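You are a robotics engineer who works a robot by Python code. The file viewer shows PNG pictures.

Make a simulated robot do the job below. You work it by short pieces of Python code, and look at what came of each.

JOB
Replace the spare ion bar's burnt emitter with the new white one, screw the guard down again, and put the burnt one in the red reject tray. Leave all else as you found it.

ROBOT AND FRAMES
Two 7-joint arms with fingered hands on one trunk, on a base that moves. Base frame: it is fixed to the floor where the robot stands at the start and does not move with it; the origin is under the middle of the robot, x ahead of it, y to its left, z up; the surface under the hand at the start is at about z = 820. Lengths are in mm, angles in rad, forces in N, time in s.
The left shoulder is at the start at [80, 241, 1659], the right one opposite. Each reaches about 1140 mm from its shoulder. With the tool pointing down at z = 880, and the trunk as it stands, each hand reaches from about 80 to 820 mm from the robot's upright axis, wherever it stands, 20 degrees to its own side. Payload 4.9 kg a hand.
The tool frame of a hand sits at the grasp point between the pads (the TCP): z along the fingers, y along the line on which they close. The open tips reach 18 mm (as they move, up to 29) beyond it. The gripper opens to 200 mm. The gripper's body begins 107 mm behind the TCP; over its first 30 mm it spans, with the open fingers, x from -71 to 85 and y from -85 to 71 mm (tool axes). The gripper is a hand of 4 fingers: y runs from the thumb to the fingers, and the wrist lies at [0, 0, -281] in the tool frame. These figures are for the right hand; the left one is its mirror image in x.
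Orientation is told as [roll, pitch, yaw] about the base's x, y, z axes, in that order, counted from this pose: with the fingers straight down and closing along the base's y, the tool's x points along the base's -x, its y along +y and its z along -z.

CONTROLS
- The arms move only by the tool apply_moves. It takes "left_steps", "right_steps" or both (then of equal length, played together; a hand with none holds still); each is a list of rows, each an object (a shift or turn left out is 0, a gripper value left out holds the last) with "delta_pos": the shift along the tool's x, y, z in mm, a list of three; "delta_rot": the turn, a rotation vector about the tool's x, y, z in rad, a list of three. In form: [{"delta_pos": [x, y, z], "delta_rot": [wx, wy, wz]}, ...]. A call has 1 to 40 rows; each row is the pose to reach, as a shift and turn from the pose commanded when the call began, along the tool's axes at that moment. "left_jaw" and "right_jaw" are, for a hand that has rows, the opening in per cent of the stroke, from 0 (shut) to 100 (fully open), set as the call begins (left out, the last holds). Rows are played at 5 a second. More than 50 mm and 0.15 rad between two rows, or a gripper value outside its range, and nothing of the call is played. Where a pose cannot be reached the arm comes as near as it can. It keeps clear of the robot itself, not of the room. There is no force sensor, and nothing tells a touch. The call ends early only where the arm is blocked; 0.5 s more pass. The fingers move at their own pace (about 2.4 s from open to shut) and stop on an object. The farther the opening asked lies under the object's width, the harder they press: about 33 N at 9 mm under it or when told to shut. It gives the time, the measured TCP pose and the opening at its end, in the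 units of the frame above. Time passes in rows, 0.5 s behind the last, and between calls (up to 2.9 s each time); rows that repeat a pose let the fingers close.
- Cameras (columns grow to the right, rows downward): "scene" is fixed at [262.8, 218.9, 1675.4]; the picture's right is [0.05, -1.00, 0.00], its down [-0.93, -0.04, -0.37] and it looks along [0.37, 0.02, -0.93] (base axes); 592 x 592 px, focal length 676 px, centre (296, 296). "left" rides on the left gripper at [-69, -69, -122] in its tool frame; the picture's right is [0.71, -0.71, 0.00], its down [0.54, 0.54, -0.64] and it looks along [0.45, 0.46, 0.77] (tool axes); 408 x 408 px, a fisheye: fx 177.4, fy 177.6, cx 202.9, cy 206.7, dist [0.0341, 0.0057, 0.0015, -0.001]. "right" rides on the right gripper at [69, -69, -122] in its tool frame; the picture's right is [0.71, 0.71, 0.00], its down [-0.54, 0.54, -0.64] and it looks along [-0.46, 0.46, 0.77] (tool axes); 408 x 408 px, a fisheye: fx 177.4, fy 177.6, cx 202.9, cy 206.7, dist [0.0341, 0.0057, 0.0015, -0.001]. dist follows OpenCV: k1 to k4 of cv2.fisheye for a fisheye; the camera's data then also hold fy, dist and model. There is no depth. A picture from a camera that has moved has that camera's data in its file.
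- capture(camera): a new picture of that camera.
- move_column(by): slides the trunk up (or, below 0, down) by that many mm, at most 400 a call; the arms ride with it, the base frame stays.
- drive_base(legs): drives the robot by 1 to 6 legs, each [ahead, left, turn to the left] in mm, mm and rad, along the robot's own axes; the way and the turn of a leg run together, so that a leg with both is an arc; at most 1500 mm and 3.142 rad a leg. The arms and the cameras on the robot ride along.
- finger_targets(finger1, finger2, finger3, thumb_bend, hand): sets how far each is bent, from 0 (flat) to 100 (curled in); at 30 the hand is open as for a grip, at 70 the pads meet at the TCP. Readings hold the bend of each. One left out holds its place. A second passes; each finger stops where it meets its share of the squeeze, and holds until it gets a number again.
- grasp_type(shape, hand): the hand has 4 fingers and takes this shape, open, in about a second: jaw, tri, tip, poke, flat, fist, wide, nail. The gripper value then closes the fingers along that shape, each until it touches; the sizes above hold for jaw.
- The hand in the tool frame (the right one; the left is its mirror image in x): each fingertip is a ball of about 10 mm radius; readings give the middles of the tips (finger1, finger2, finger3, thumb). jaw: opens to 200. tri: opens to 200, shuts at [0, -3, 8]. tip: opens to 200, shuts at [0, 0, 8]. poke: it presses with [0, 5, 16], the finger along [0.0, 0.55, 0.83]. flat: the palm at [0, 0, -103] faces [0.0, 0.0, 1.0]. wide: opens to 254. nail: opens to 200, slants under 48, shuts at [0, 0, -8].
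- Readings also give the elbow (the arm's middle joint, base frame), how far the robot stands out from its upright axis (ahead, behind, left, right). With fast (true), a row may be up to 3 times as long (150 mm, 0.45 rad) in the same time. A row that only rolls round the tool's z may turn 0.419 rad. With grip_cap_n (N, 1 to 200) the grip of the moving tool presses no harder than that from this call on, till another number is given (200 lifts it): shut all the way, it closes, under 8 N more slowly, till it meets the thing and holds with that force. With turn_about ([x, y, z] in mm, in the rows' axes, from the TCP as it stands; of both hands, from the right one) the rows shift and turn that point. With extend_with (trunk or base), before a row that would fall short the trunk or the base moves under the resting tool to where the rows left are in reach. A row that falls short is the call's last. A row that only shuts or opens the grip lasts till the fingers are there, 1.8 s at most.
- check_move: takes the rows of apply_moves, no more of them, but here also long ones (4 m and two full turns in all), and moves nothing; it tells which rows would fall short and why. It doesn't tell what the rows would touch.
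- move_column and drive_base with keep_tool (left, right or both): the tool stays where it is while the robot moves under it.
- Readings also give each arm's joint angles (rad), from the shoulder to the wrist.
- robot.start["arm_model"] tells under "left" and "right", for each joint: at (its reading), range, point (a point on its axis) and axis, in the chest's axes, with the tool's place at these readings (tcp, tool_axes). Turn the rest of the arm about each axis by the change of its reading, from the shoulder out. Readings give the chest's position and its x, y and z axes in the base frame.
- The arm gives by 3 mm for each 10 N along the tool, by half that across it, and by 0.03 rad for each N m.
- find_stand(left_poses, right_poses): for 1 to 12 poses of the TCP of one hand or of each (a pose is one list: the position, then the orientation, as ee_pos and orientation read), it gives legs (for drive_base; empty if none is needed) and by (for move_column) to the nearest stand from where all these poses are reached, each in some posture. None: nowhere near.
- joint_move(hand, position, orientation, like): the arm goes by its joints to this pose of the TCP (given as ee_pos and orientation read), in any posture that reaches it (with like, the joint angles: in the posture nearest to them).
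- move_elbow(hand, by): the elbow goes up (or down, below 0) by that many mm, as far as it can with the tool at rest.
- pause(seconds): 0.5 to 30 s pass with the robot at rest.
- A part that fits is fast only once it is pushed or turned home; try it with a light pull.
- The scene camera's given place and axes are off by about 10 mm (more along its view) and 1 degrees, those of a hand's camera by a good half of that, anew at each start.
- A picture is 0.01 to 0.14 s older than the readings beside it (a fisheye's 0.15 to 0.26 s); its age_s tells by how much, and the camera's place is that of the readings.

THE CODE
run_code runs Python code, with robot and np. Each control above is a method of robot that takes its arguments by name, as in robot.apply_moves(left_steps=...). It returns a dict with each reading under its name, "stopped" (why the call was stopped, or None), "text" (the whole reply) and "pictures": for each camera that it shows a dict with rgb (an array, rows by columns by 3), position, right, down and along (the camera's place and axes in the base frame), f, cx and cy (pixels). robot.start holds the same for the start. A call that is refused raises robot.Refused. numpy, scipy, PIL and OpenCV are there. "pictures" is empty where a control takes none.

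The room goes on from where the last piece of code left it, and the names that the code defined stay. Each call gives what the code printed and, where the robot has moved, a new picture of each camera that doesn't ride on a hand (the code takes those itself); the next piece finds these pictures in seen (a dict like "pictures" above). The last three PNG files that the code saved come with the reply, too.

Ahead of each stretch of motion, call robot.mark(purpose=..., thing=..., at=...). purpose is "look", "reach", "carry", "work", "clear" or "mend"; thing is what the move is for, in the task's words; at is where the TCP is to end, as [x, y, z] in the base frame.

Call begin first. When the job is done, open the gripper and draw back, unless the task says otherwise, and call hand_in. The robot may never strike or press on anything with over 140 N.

Request:
begin()

```text
The code runs in /workdir/runs/start0.
time: 0.0
left_ee_pos: [520.8, 566.8, 1053.3]
left_orientation: [-0.002, 0.002, 0.0]
left_opening: 199.9
left_shape: jaw
left_bend: [30.0, 30.0, 30.0, 30.0]
left_fingertips: [[-110.1, 0.0, 7.8], [-0.6, 109.7, 7.9], [109.8, -0.3, 8.4], [-0.2, -110.5, 7.5]]
left_joint angles: [0.52, 0.23, 0.138, 1.696, -0.033, -1.922, 0.904]
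left_elbow: [202.6, 315.7, 1235.0]
right_ee_pos: [587.1, 5.7, 1098.7]
right_orientation: [-0.002, 0.002, -0.001]
right_opening: 200.1
right_shape: jaw
right_bend: [30.0, 30.0, 30.0, 30.0]
right_fingertips: [[108.7, 0.3, 8.2], [0.3, 109.1, 7.9], [-109.1, 0.8, 8.2], [1.0, -110.0, 8.2]]
right_joint angles: [-0.255, 0.298, -0.244, 1.721, 0.077, -2.007, -1.051]
right_elbow: [243.8, -188.1, 1242.9]
trunk travel left (down, up): [-677.0, 163.0]
robot x, y, heading: [-0.2, 2.1, -0.004]
stands out: [707.0, 300.0, 686.0, 334.0]
chest position: [5.7, 3.0, 1659.0]
chest axes: [[1.0, 0.0, -0.0035], [0.0, 1.0, -0.0016], [0.0035, 0.0016, 1.0]]
at 0 s; pictures: scene
```

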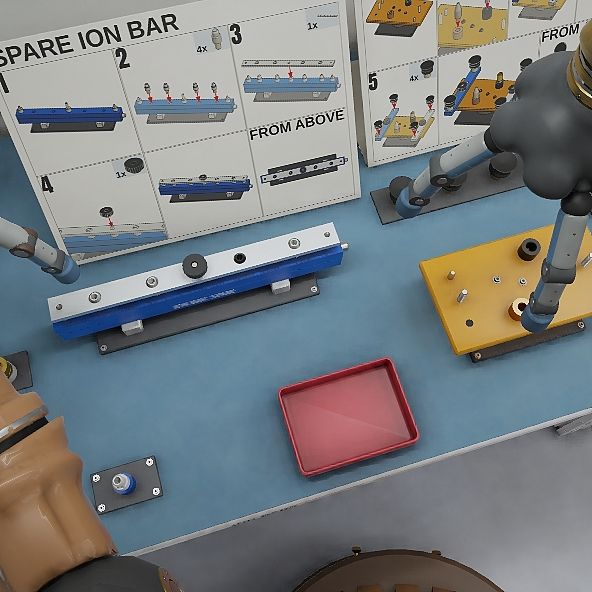

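```python
import numpy as np, cv2
from PIL import Image
print(robot.start.keys())
print(robot.start['text'] if 'text' in robot.start else '')
s=robot.capture(camera='scene'); l=robot.capture(camera='left'); r=robot.capture(camera='right')
print(s.keys())
def pic(d,c): return d['pictures'][c]
S=pic(s,'scene');L=pic(l,'left');R=pic(r,'right')
for k,v in S.items():
    if k!='rgb': print(k,v)
for k,v in L.items():
    if k!='rgb': print(k,v)
def save(a,name,box=None,sc=2):
    im=Image.fromarray(np.asarray(a).astype(np.uint8))
    if box: im=im.crop(box)
    im=im.resize((int(im.width*sc),int(im.height*sc)),Image.LANCZOS); im.save(name)
save(S['rgb'],'s.png',(0,0,380,380),3.5)
save(L['rgb'],'l.png',None,2.5)
save(R['rgb'],'r.png',None,2.5)
print(robot.start['arm_model'])
```

```text
dict_keys(['stopped', 'text', 'time', 'left_ee_pos', 'left_orientation', 'left_opening', 'left_shape', 'left_bend', 'left_fingertips', 'left_joint angles', 'left_elbow', 'right_ee_pos', 'right_orientation', 'right_opening', 'right_shape', 'right_bend', 'right_fingertips', 'right_joint angles', 'right_elbow', 'trunk travel left (down, up)', 'robot x, y, heading', 'stands out', 'chest position', 'chest axes', 'pictures', 'arm_model'])
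time: 0.0
left_ee_pos: [520.8, 566.8, 1053.3]
left_orientation: [-0.002, 0.002, 0.0]
left_opening: 199.9
left_shape: jaw
left_bend: [30.0, 30.0, 30.0, 30.0]
left_fingertips: [[-110.1, 0.0, 7.8], [-0.6, 109.7, 7.9], [109.8, -0.3, 8.4], [-0.2, -110.5, 7.5]]
left_joint angles: [0.52, 0.23, 0.138, 1.696, -0.033, -1.922, 0.904]
left_elbow: [202.6, 315.7, 1235.0]
right_ee_pos: [587.1, 5.7, 1098.7]
right_orientation: [-0.002, 0.002, -0.001]
right_opening: 200.1
right_shape: jaw
right_bend: [30.0, 30.0, 30.0, 30.0]
right_fingertips: [[108.7, 0.3, 8.2], [0.3, 109.1, 7.9], [-109.1, 0.8, 8.2], [1.0, -110.0, 8.2]]
right_joint angles: [-0.255, 0.298, -0.244, 1.721, 0.077, -2.007, -1.051]
right_elbow: [243.8, -188.1, 1242.9]
trunk travel left (down, up): [-677.0, 163.0]
robot x, y, heading: [-0.2, 2.1, -0.004]
stands out: [707.0, 300.0, 686.0, 334.0]
chest position: [5.7, 3.0, 1659.0]
chest axes: [[1.0, 0.0, -0.0035], [0.0, 1.0, -0.0016], [0.0035, 0.0016, 1.0]]
dict_keys(['stopped', 'text', 'taken', 'pictures'])
position [ 262.8  218.9 1675.4]
right [ 0.0466 -0.9989  0.    ]
down [-0.9292 -0.0433 -0.3671]
along [ 0.3667  0.0171 -0.9302]
f 675.6
cx 296.0
cy 296.0
age_s 0.044
position [ 590.4  496.6 1176.5]
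right [-0.7073 -0.7069  0.0021]
down [-0.5409  0.5433  0.6421]
along [-0.4551  0.453  -0.7667]
f 177.4
cx 202.9
cy 206.7
fy 177.6
dist [ 0.0341  0.0057  0.0015 -0.001 ]
model fisheye
age_s 0.203
{'left': {'at': [0.52011, 0.23056, 0.13858, 1.69611, -0.03264, -1.92213, 0.90443], 'range': [[-1.8675, 1.8675], [-1.15192, 2.16421], [-2.56563, 2.56563], [0.03491, 2.56563], [-2.86234, 2.86234], [-2.00713, 2.00713], [-3.00197, 3.00197]], 'point': [[73.9, 238.2, 111.1], [74.3, 238.3, 0.8], [101.3, 253.8, -129.7], [196.2, 314.6, -424.7], [305.7, 399.0, -417.2], [512.3, 561.6, -319.1], [512.7, 561.8, -389.1]], 'axis': [[-0.0035, -0.0016, 1.0], [0.497, -0.8678, 0.0004], [-0.2017, -0.1151, 0.9727], [0.6087, -0.7927, 0.0324], [-0.7361, -0.5796, -0.3498], [0.6181, -0.7861, 0.0019], [-0.0059, -0.0022, 1.0]], 'slides': [False, False, False, False, False, False, False], 'tcp': [514.0, 562.3, -599.8], 'tool_axes': [[-1.0, 0.0002, -0.0059], [0.0002, 1.0, 0.0022], [0.0059, 0.0022, -1.0]]}, 'right': {'at': [-0.25412, 0.2981, -0.24365, 1.72072, 0.07767, -2.00695, -1.05051], 'range': [[-1.8675, 1.8675], [-1.15192, 2.16421], [-2.56563, 2.56563], [0.03491, 2.56563], [-2.86234, 2.86234], [-2.00713, 2.00713], [-3.00197, 3.00197]], 'point': [[73.9, -243.7, 110.3], [74.3, -243.6, 0.0], [112.8, -233.4, -128.1], [237.5, -190.6, -415.0], [358.0, -125.2, -395.7], [578.0, 1.1, -275.6], [578.4, 1.2, -345.6]], 'axis': [[0.0035, 0.0016, -1.0], [0.2514, -0.9679, -0.0007], [0.2876, 0.0753, -0.9548], [0.4669, -0.8814, 0.0711], [0.7839, 0.4498, 0.4281], [0.4972, -0.8676, 0.001], [0.0058, 0.0021, -1.0]], 'slides': [False, False, False, False, False, False, False], 'tcp': [579.7, 1.7, -556.3], 'tool_axes': [[-1.0, -0.0001, -0.0058], [-0.0001, 1.0, 0.0021], [0.0058, 0.0021, -1.0]]}}
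at 0 s; pictures: s.png, l.png, r.png
```

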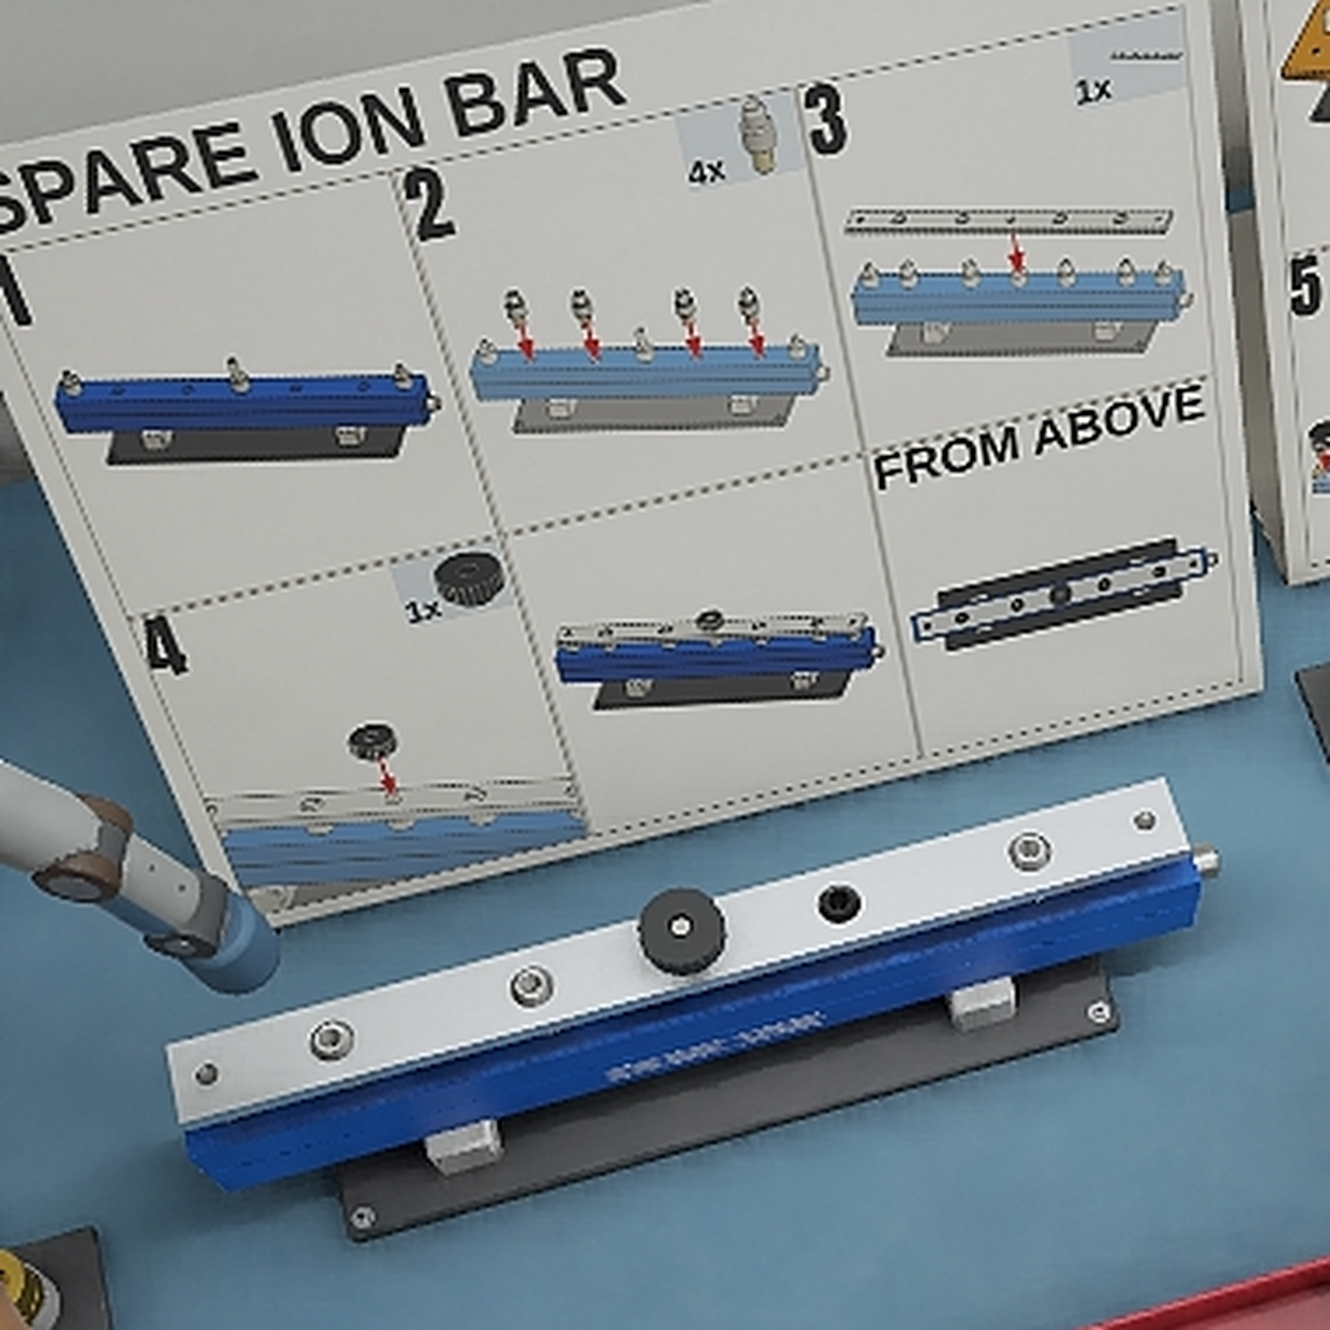

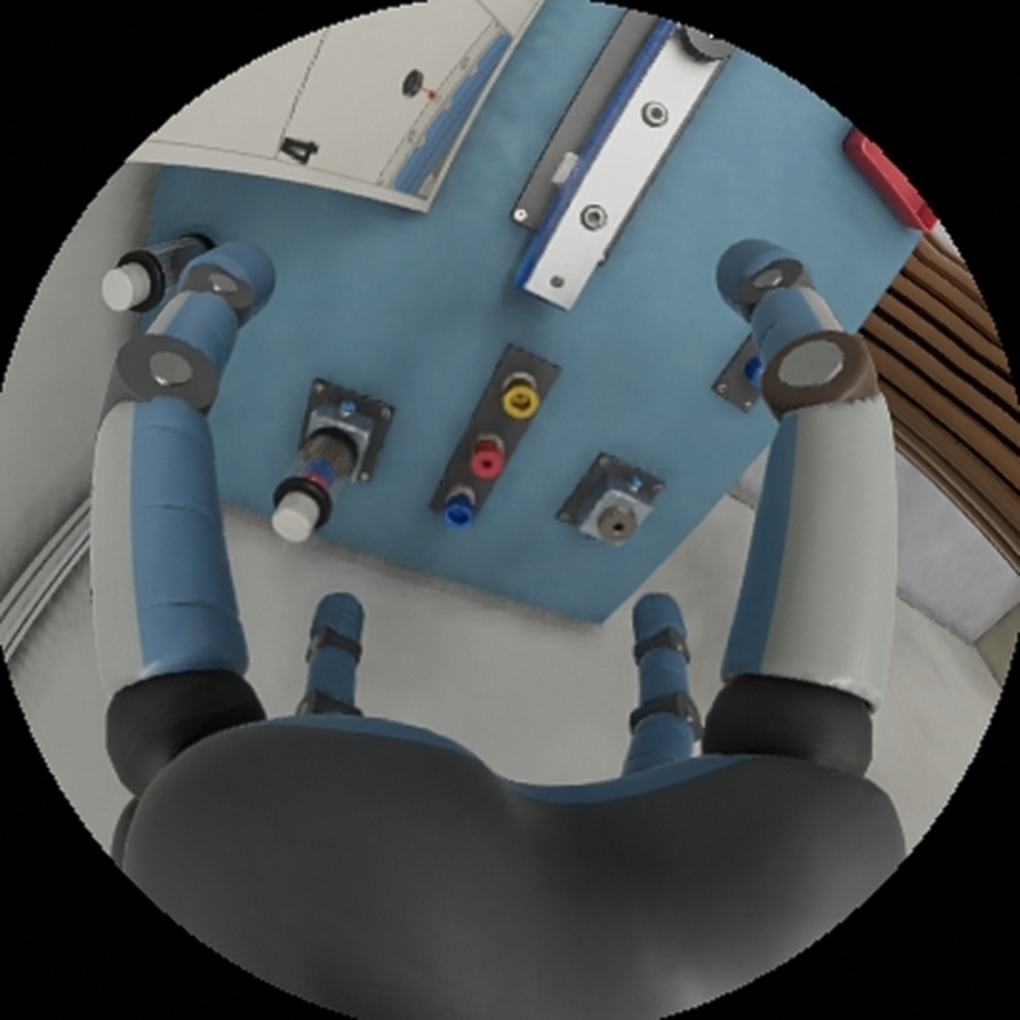

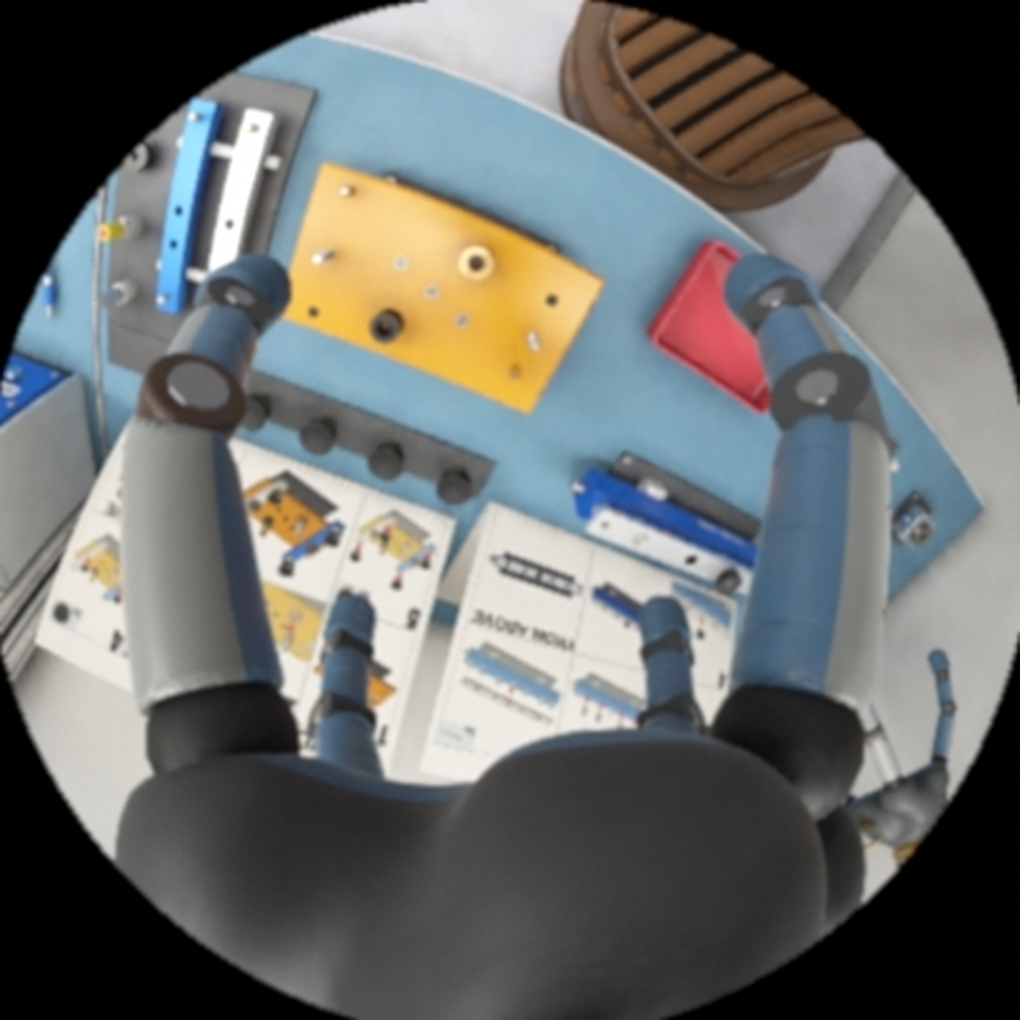

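```python
def avg(cam,n=8):
    ps=[robot.capture(camera=cam)['pictures'][cam] for _ in range(n)]
    P=dict(ps[-1]); P['rgb']=np.mean([p['rgb'].astype(float) for p in ps],axis=0); return P
S0=avg('scene');L0=avg('left');R0=avg('right')
def save(a,name,box=None,sc=2,interp=Image.BICUBIC):
    im=Image.fromarray(np.clip(np.asarray(a),0,255).astype(np.uint8))
    if box: im=im.crop(box)
    im=im.resize((int(im.width*sc),int(im.height*sc)),interp); im.save(name)
save(S0['rgb'],'a.png',(120,10,360,160),6)
save(S0['rgb'],'b.png',(140,205,360,335),6)
save(S0['rgb'],'c.png',(80,445,170,525),12)
```

```text
at 0 s; pictures: a.png, b.png, c.png
```

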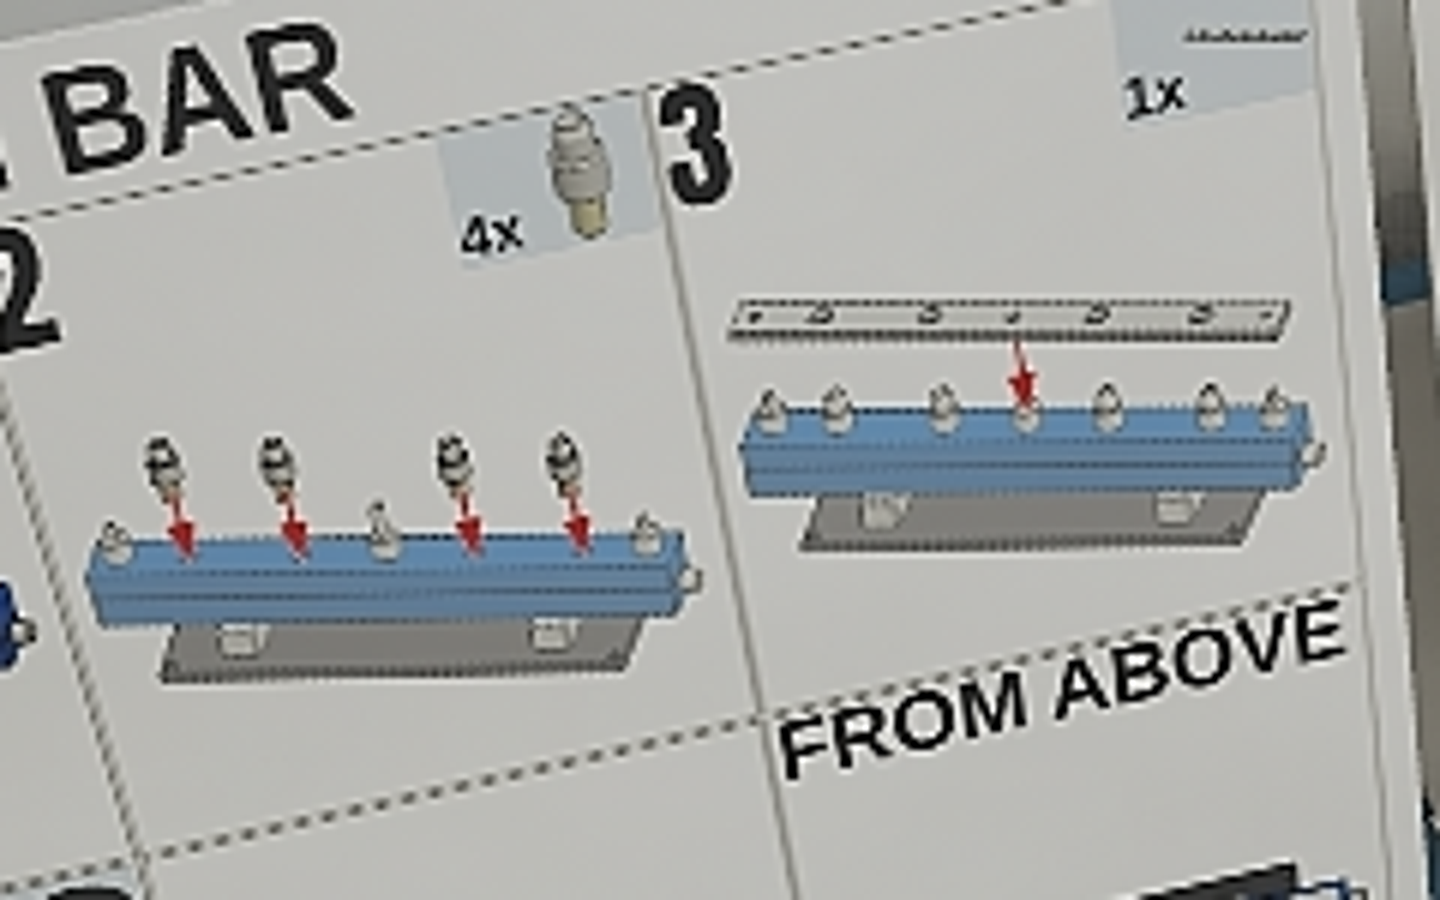

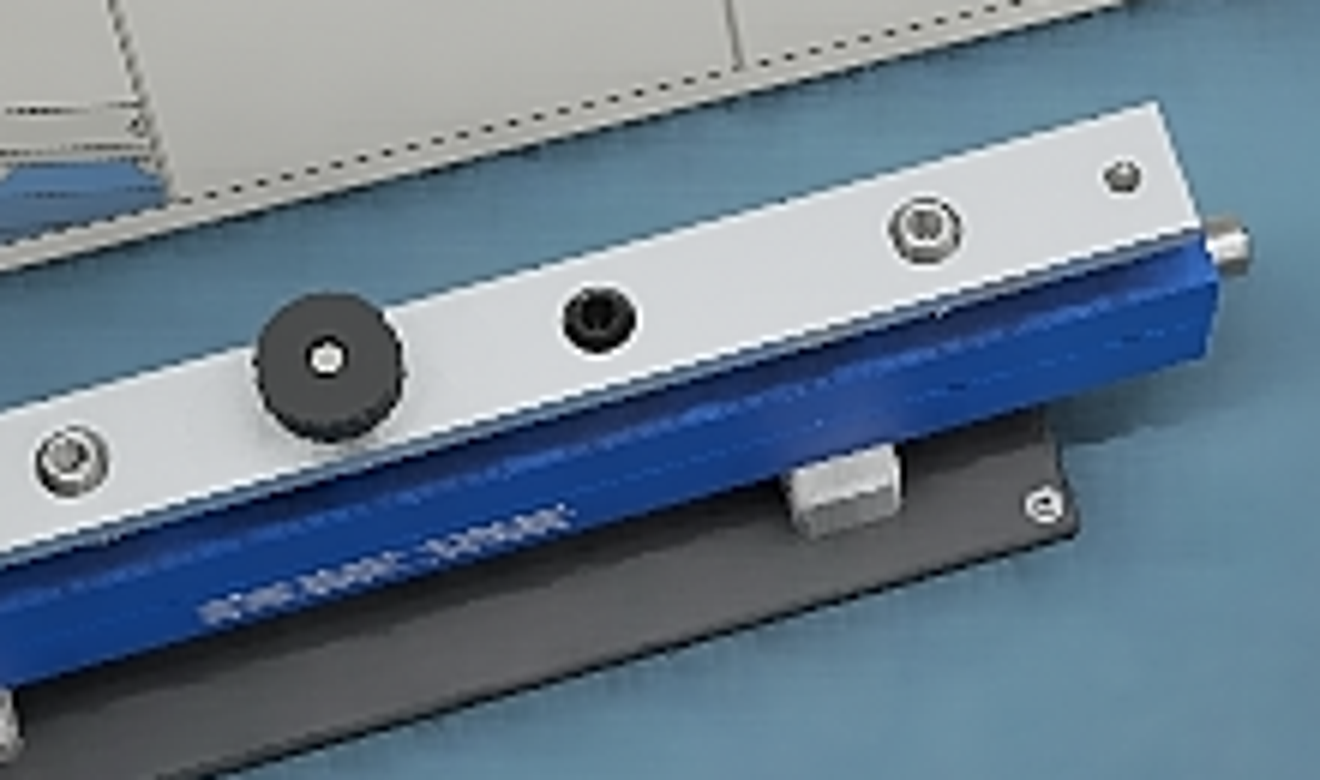

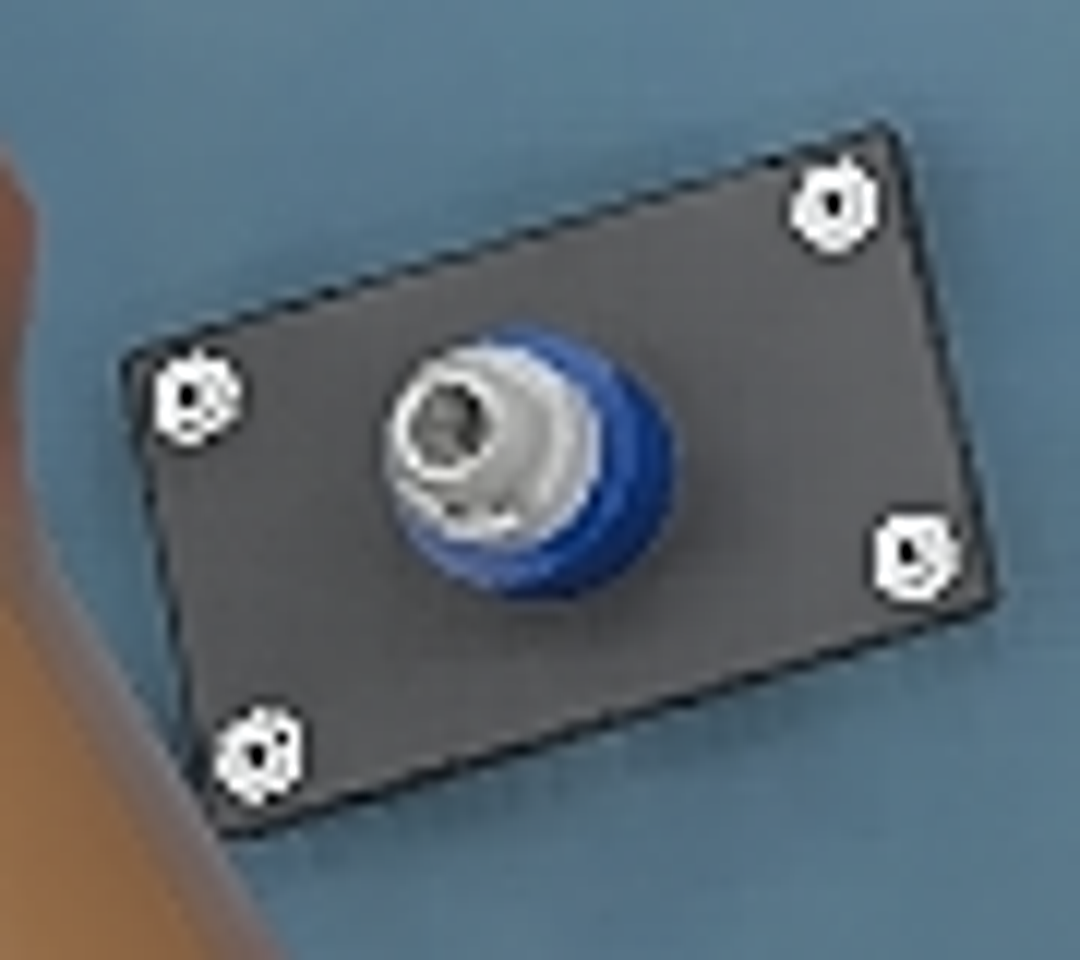

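```python
save(L0['rgb'],'a.png',(190,0,310,140),8)
save(R0['rgb'],'b.png',(210,160,330,260),10)
save(S0['rgb'],'c.png',(0,140,180,370),6)
```

```text
at 0 s; pictures: a.png, b.png, c.png
```

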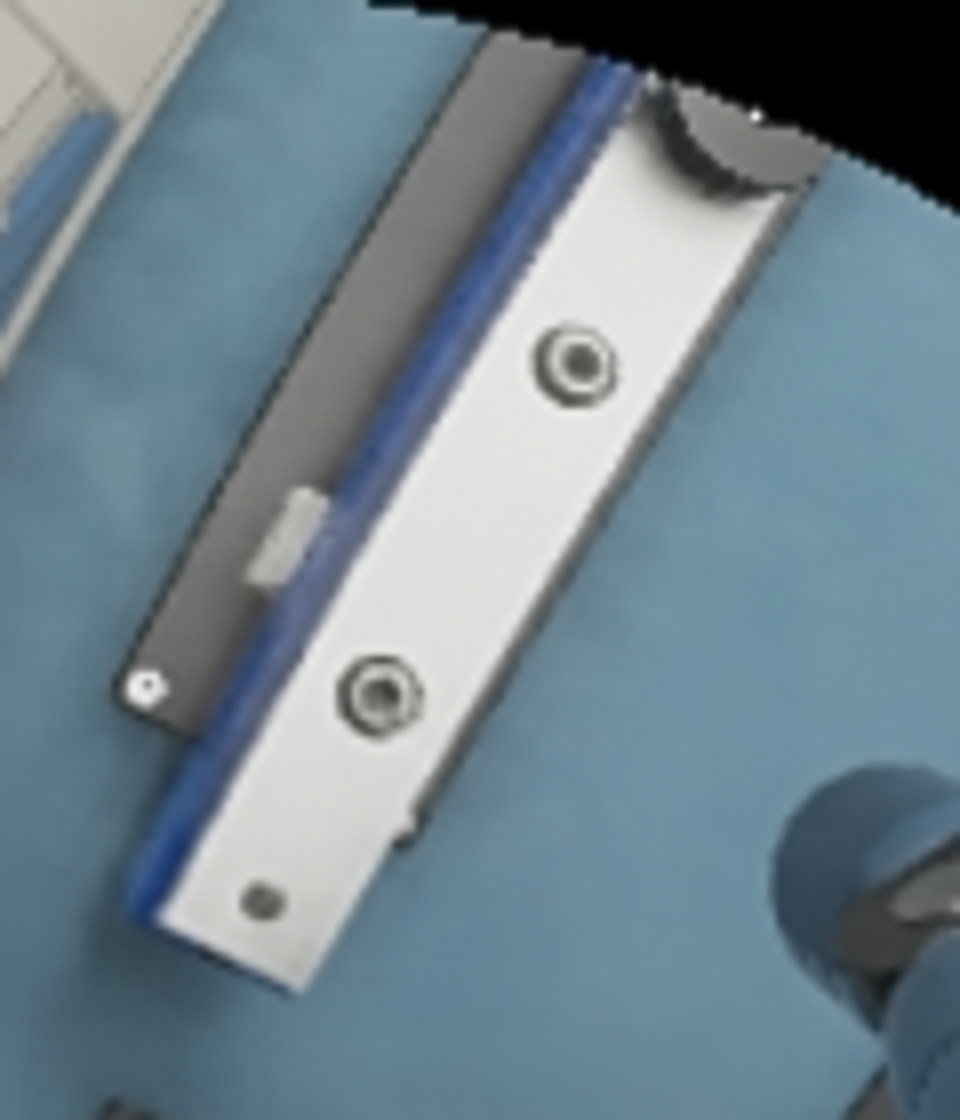

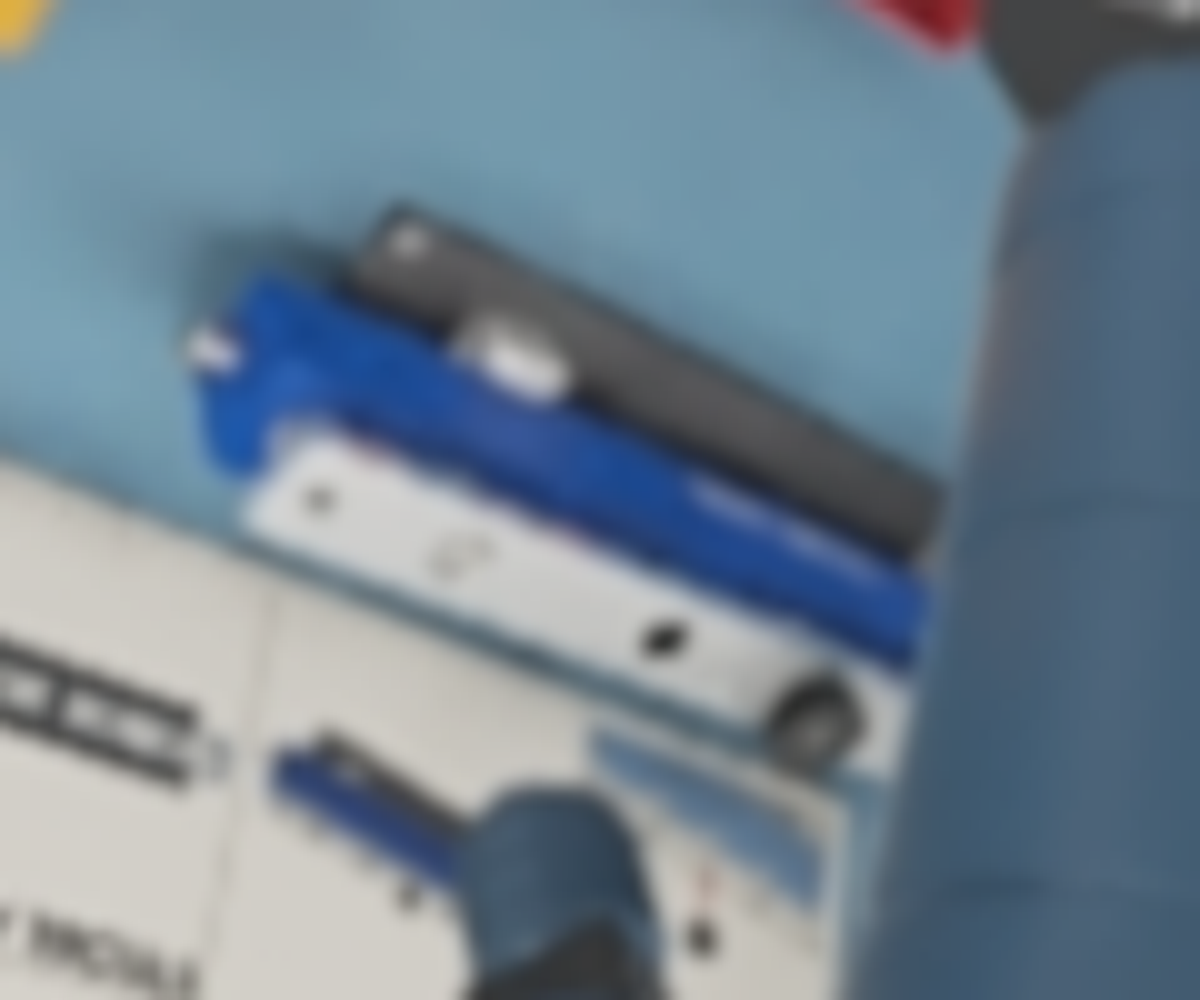

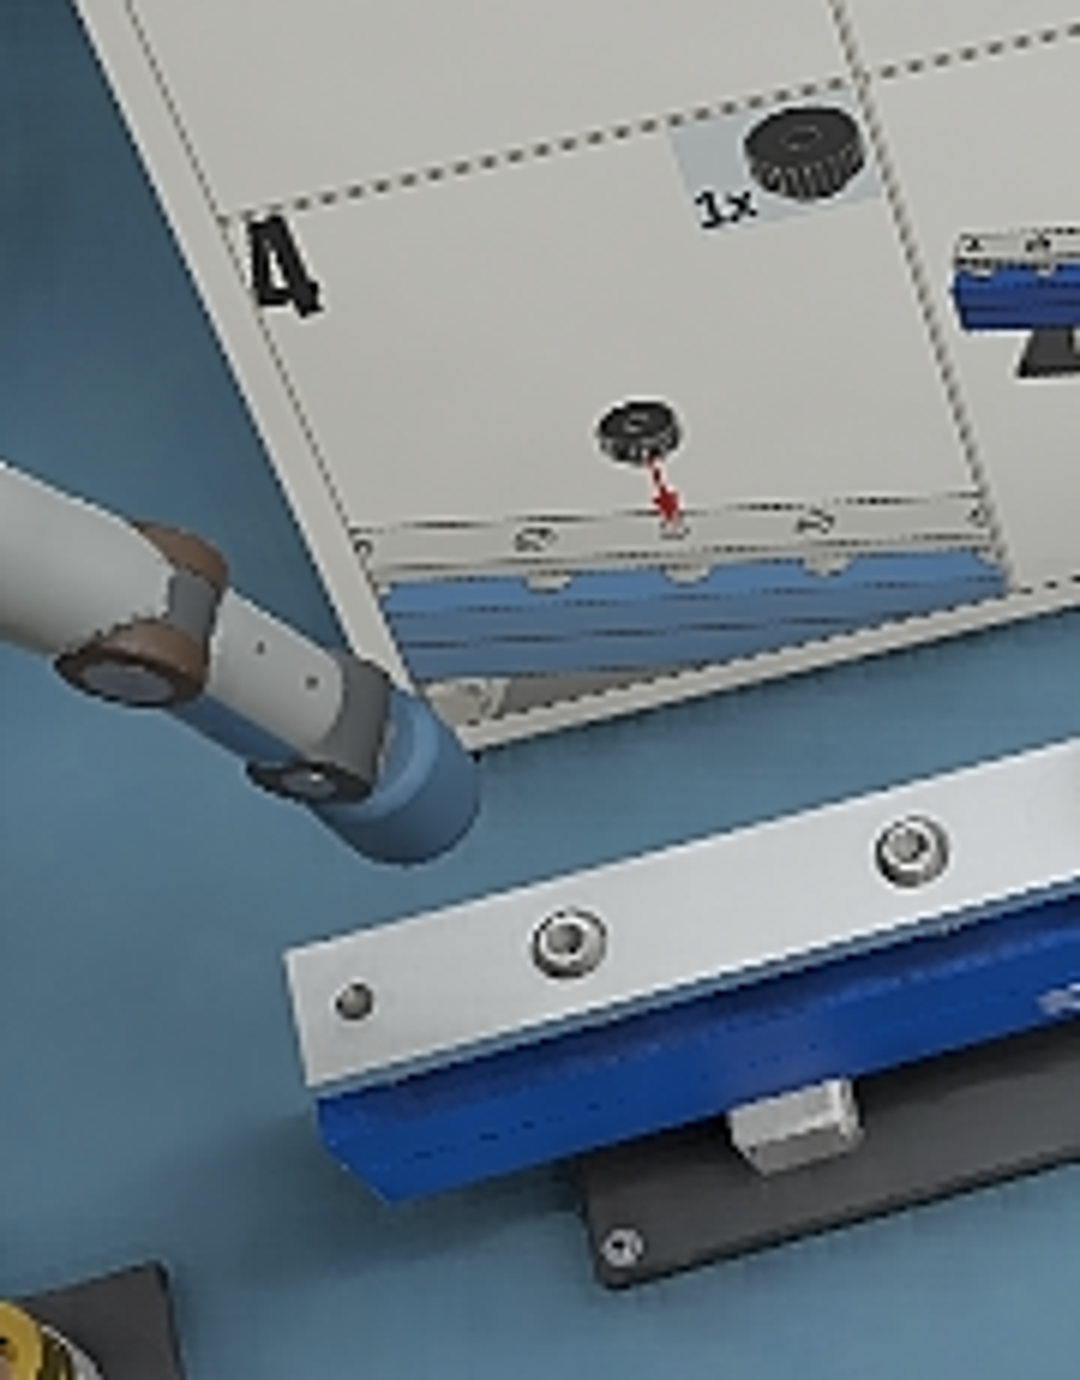

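```python
from scipy.spatial.transform import Rotation as Rot
from scipy.optimize import least_squares
np.set_printoptions(precision=2,suppress=True,linewidth=160)
def camR(P): 
    M=np.array([P['right'],P['down'],P['along']],float).T
    u,_,v=np.linalg.svd(M); return u@v
def ray_c(P,uv):
    x=(uv[0]-P['cx'])/P['f']; y=(uv[1]-P['cy'])/P.get('fy',P['f'])
    if P.get('model')=='fisheye':
        td=np.hypot(x,y); k=P['dist']; t=td
        for _ in range(20): t=td/(1+k[0]*t**2+k[1]*t**4+k[2]*t**6+k[3]*t**8)
        s=np.sin(t)/max(td,1e-9); return np.array([x*s,y*s,np.cos(t)])
    d=np.array([x,y,1.]); return d/np.linalg.norm(d)
def ray(P,uv): return np.array(P['position'],float), camR(P)@ray_c(P,uv)
def proj(P,X):
    X=np.atleast_2d(X); c=(X-np.array(P['position']))@camR(P)
    if P.get('model')=='fisheye':
        r=np.hypot(c[:,0],c[:,1]); t=np.arctan2(r,c[:,2]); k=P['dist']
        td=t*(1+k[0]*t**2+k[1]*t**4+k[2]*t**6+k[3]*t**8); s=td/np.maximum(r,1e-9)
        o=np.c_[P['cx']+P['f']*c[:,0]*s,P['cy']+P['fy']*c[:,1]*s]
    else: o=np.c_[P['cx']+P['f']*c[:,0]/c[:,2],P['cy']+P['f']*c[:,1]/c[:,2]]
    return o[0] if len(o)==1 else o
def onz(P,uv,z):
    o,d=ray(P,uv); return o+d*(z-o[2])/d[2]
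def tri(obs):
    A=np.zeros((3,3));b=np.zeros(3);rs=[ray(P,uv) for P,uv in obs]
    for o,d in rs:
        M=np.eye(3)-np.outer(d,d);A+=M;b+=M@o
    X=np.linalg.solve(A,b); return X,[round(float(np.linalg.norm(np.cross(X-o,d))),1) for o,d in rs]
def px(box,sc,U,V): return (box[0]+U/sc-0.5,box[1]+V/sc-0.5)
sb=lambda U,V:px((140,205),6,U,V); sc_=lambda U,V:px((0,140),6,U,V); la=lambda U,V:px((190,0),8,U,V); rb=lambda U,V:px((210,160),10,U,V)
obs0={
'pinL':[(S0,sc_(354,1001)),(L0,la(262,902))],
'e1':[(S0,sc_(566,939)),(L0,la(380,695))],
'e2':[(S0,sc_(909,845)),(L0,la(581,363))],
'cLfar':[(S0,sc_(286,954)),(L0,la(156,920))],
'cLnear':[(S0,sc_(308,1087)),(L0,la(300,995))],
'nut':[(S0,sb(326,358)),(L0,la(757,113)),(R0,rb(818,735))],
'e3':[(S0,sb(599,314)),(R0,rb(664,640))],
'e4':[(S0,sb(926,225)),(R0,rb(458,558))],
'pinR':[(S0,sb(1122,176)),(R0,rb(319,499))],
'scrR':[(S0,sb(1044,505)),(R0,rb(408,240))],
'scrL':[(S0,sc_(622,1247)),(L0,la(404,828))],
}
for k,v in obs0.items(): print(k,*tri(v))
for n,uv in dict(new=px((80,445),12,447,422),holder=px((80,445),12,545,470),tray=(348,416),t1=(279,391),t2=(390,358),t3=(420,440),t4=(303,476),edge1=(130,555),edge2=(592,410),boardL=(78,265),boardR=(360,198)).items():
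    print(n,onz(S0,uv,820),onz(S0,uv,860))
```

```text
pinL [537.06 512.2  918.03] [4.7, 4.7]
e1 [551.15 471.79 921.96] [4.0, 4.0]
e2 [573.38 407.03 923.94] [2.6, 2.6]
cLfar [547.25 528.41 915.45] [4.8, 4.8]
cLnear [519.14 519.09 915.32] [4.6, 4.6]
nut [590.88 354.44 925.81] [4.9, 2.6, 4.6]
e3 [611.26 305.68 905.51] [4.1, 4.1]
e4 [635.9  238.73 904.2 ] [3.9, 3.9]
pinR [649.8  197.86 903.43] [3.8, 3.8]
scrR [608.92 210.34 818.17] [3.6, 3.6]
scrL [512.52 478.25 835.52] [3.2, 3.2]
new [347.29 443.43 820.  ] [343.34 432.93 860.  ]
holder [343.02 432.74 820.  ] [339.27 422.74 860.  ]
tray [439.17 160.91 820.  ] [430.93 163.62 860.  ]
t1 [467.43 250.39 820.  ] [457.86 248.92 860.  ]
t2 [518.3  107.21 820.  ] [506.35 112.43 860.  ]
t3 [413.1   70.06 820.  ] [406.08  77.02 860.  ]
t4 [362.33 214.91 820.  ] [357.68 215.1  860.  ]
edge1 [262.03 415.34 820.  ] [262.07 406.16 860.  ]
edge2 [ 461.37 -150.    820.  ] [ 452.09 -132.75  860.  ]
boardL [632.09 538.66 820.  ] [614.82 523.71 860.  ]
boardR [756.26 149.41 820.  ] [733.19 152.66 860.  ]
at 0 s; pictures: none, as the robot has not moved
```

```python
LP=[[590,355,935,0,0,0],[611,305,910,0,0,0],[611,305,980,0,0,0],[340,430,870,0,0,0],[340,430,960,0,0,0],[435,160,860,0,0,0],[440,330,850,0,0,0]]
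RP=[[590,355,920,0,0,1.13],[590,355,980,0,0,1.13],[620,0,1000,0,0,1.13]]
print(robot.find_stand(left_poses=LP))
print(robot.find_stand(left_poses=LP,right_poses=RP))
save(L0['rgb'],'a.png',(20,0,230,230),5)
save(R0['rgb'],'b.png',(150,170,330,330),6)
save(S0['rgb'],'c.png',(0,0,592,592),2)
```

```text
{'stopped': None, 'text': 'legs: []\nby: -100.0', 'legs': [], 'by': -100.0, 'pictures': {}}
{'stopped': None, 'text': 'legs: [[150.0, 150.0, 0.0]]\nby: -100.0', 'legs': [[150.0, 150.0, 0.0]], 'by': -100.0, 'pictures': {}}
at 0 s; pictures: scene, a.png, b.png, c.png
```

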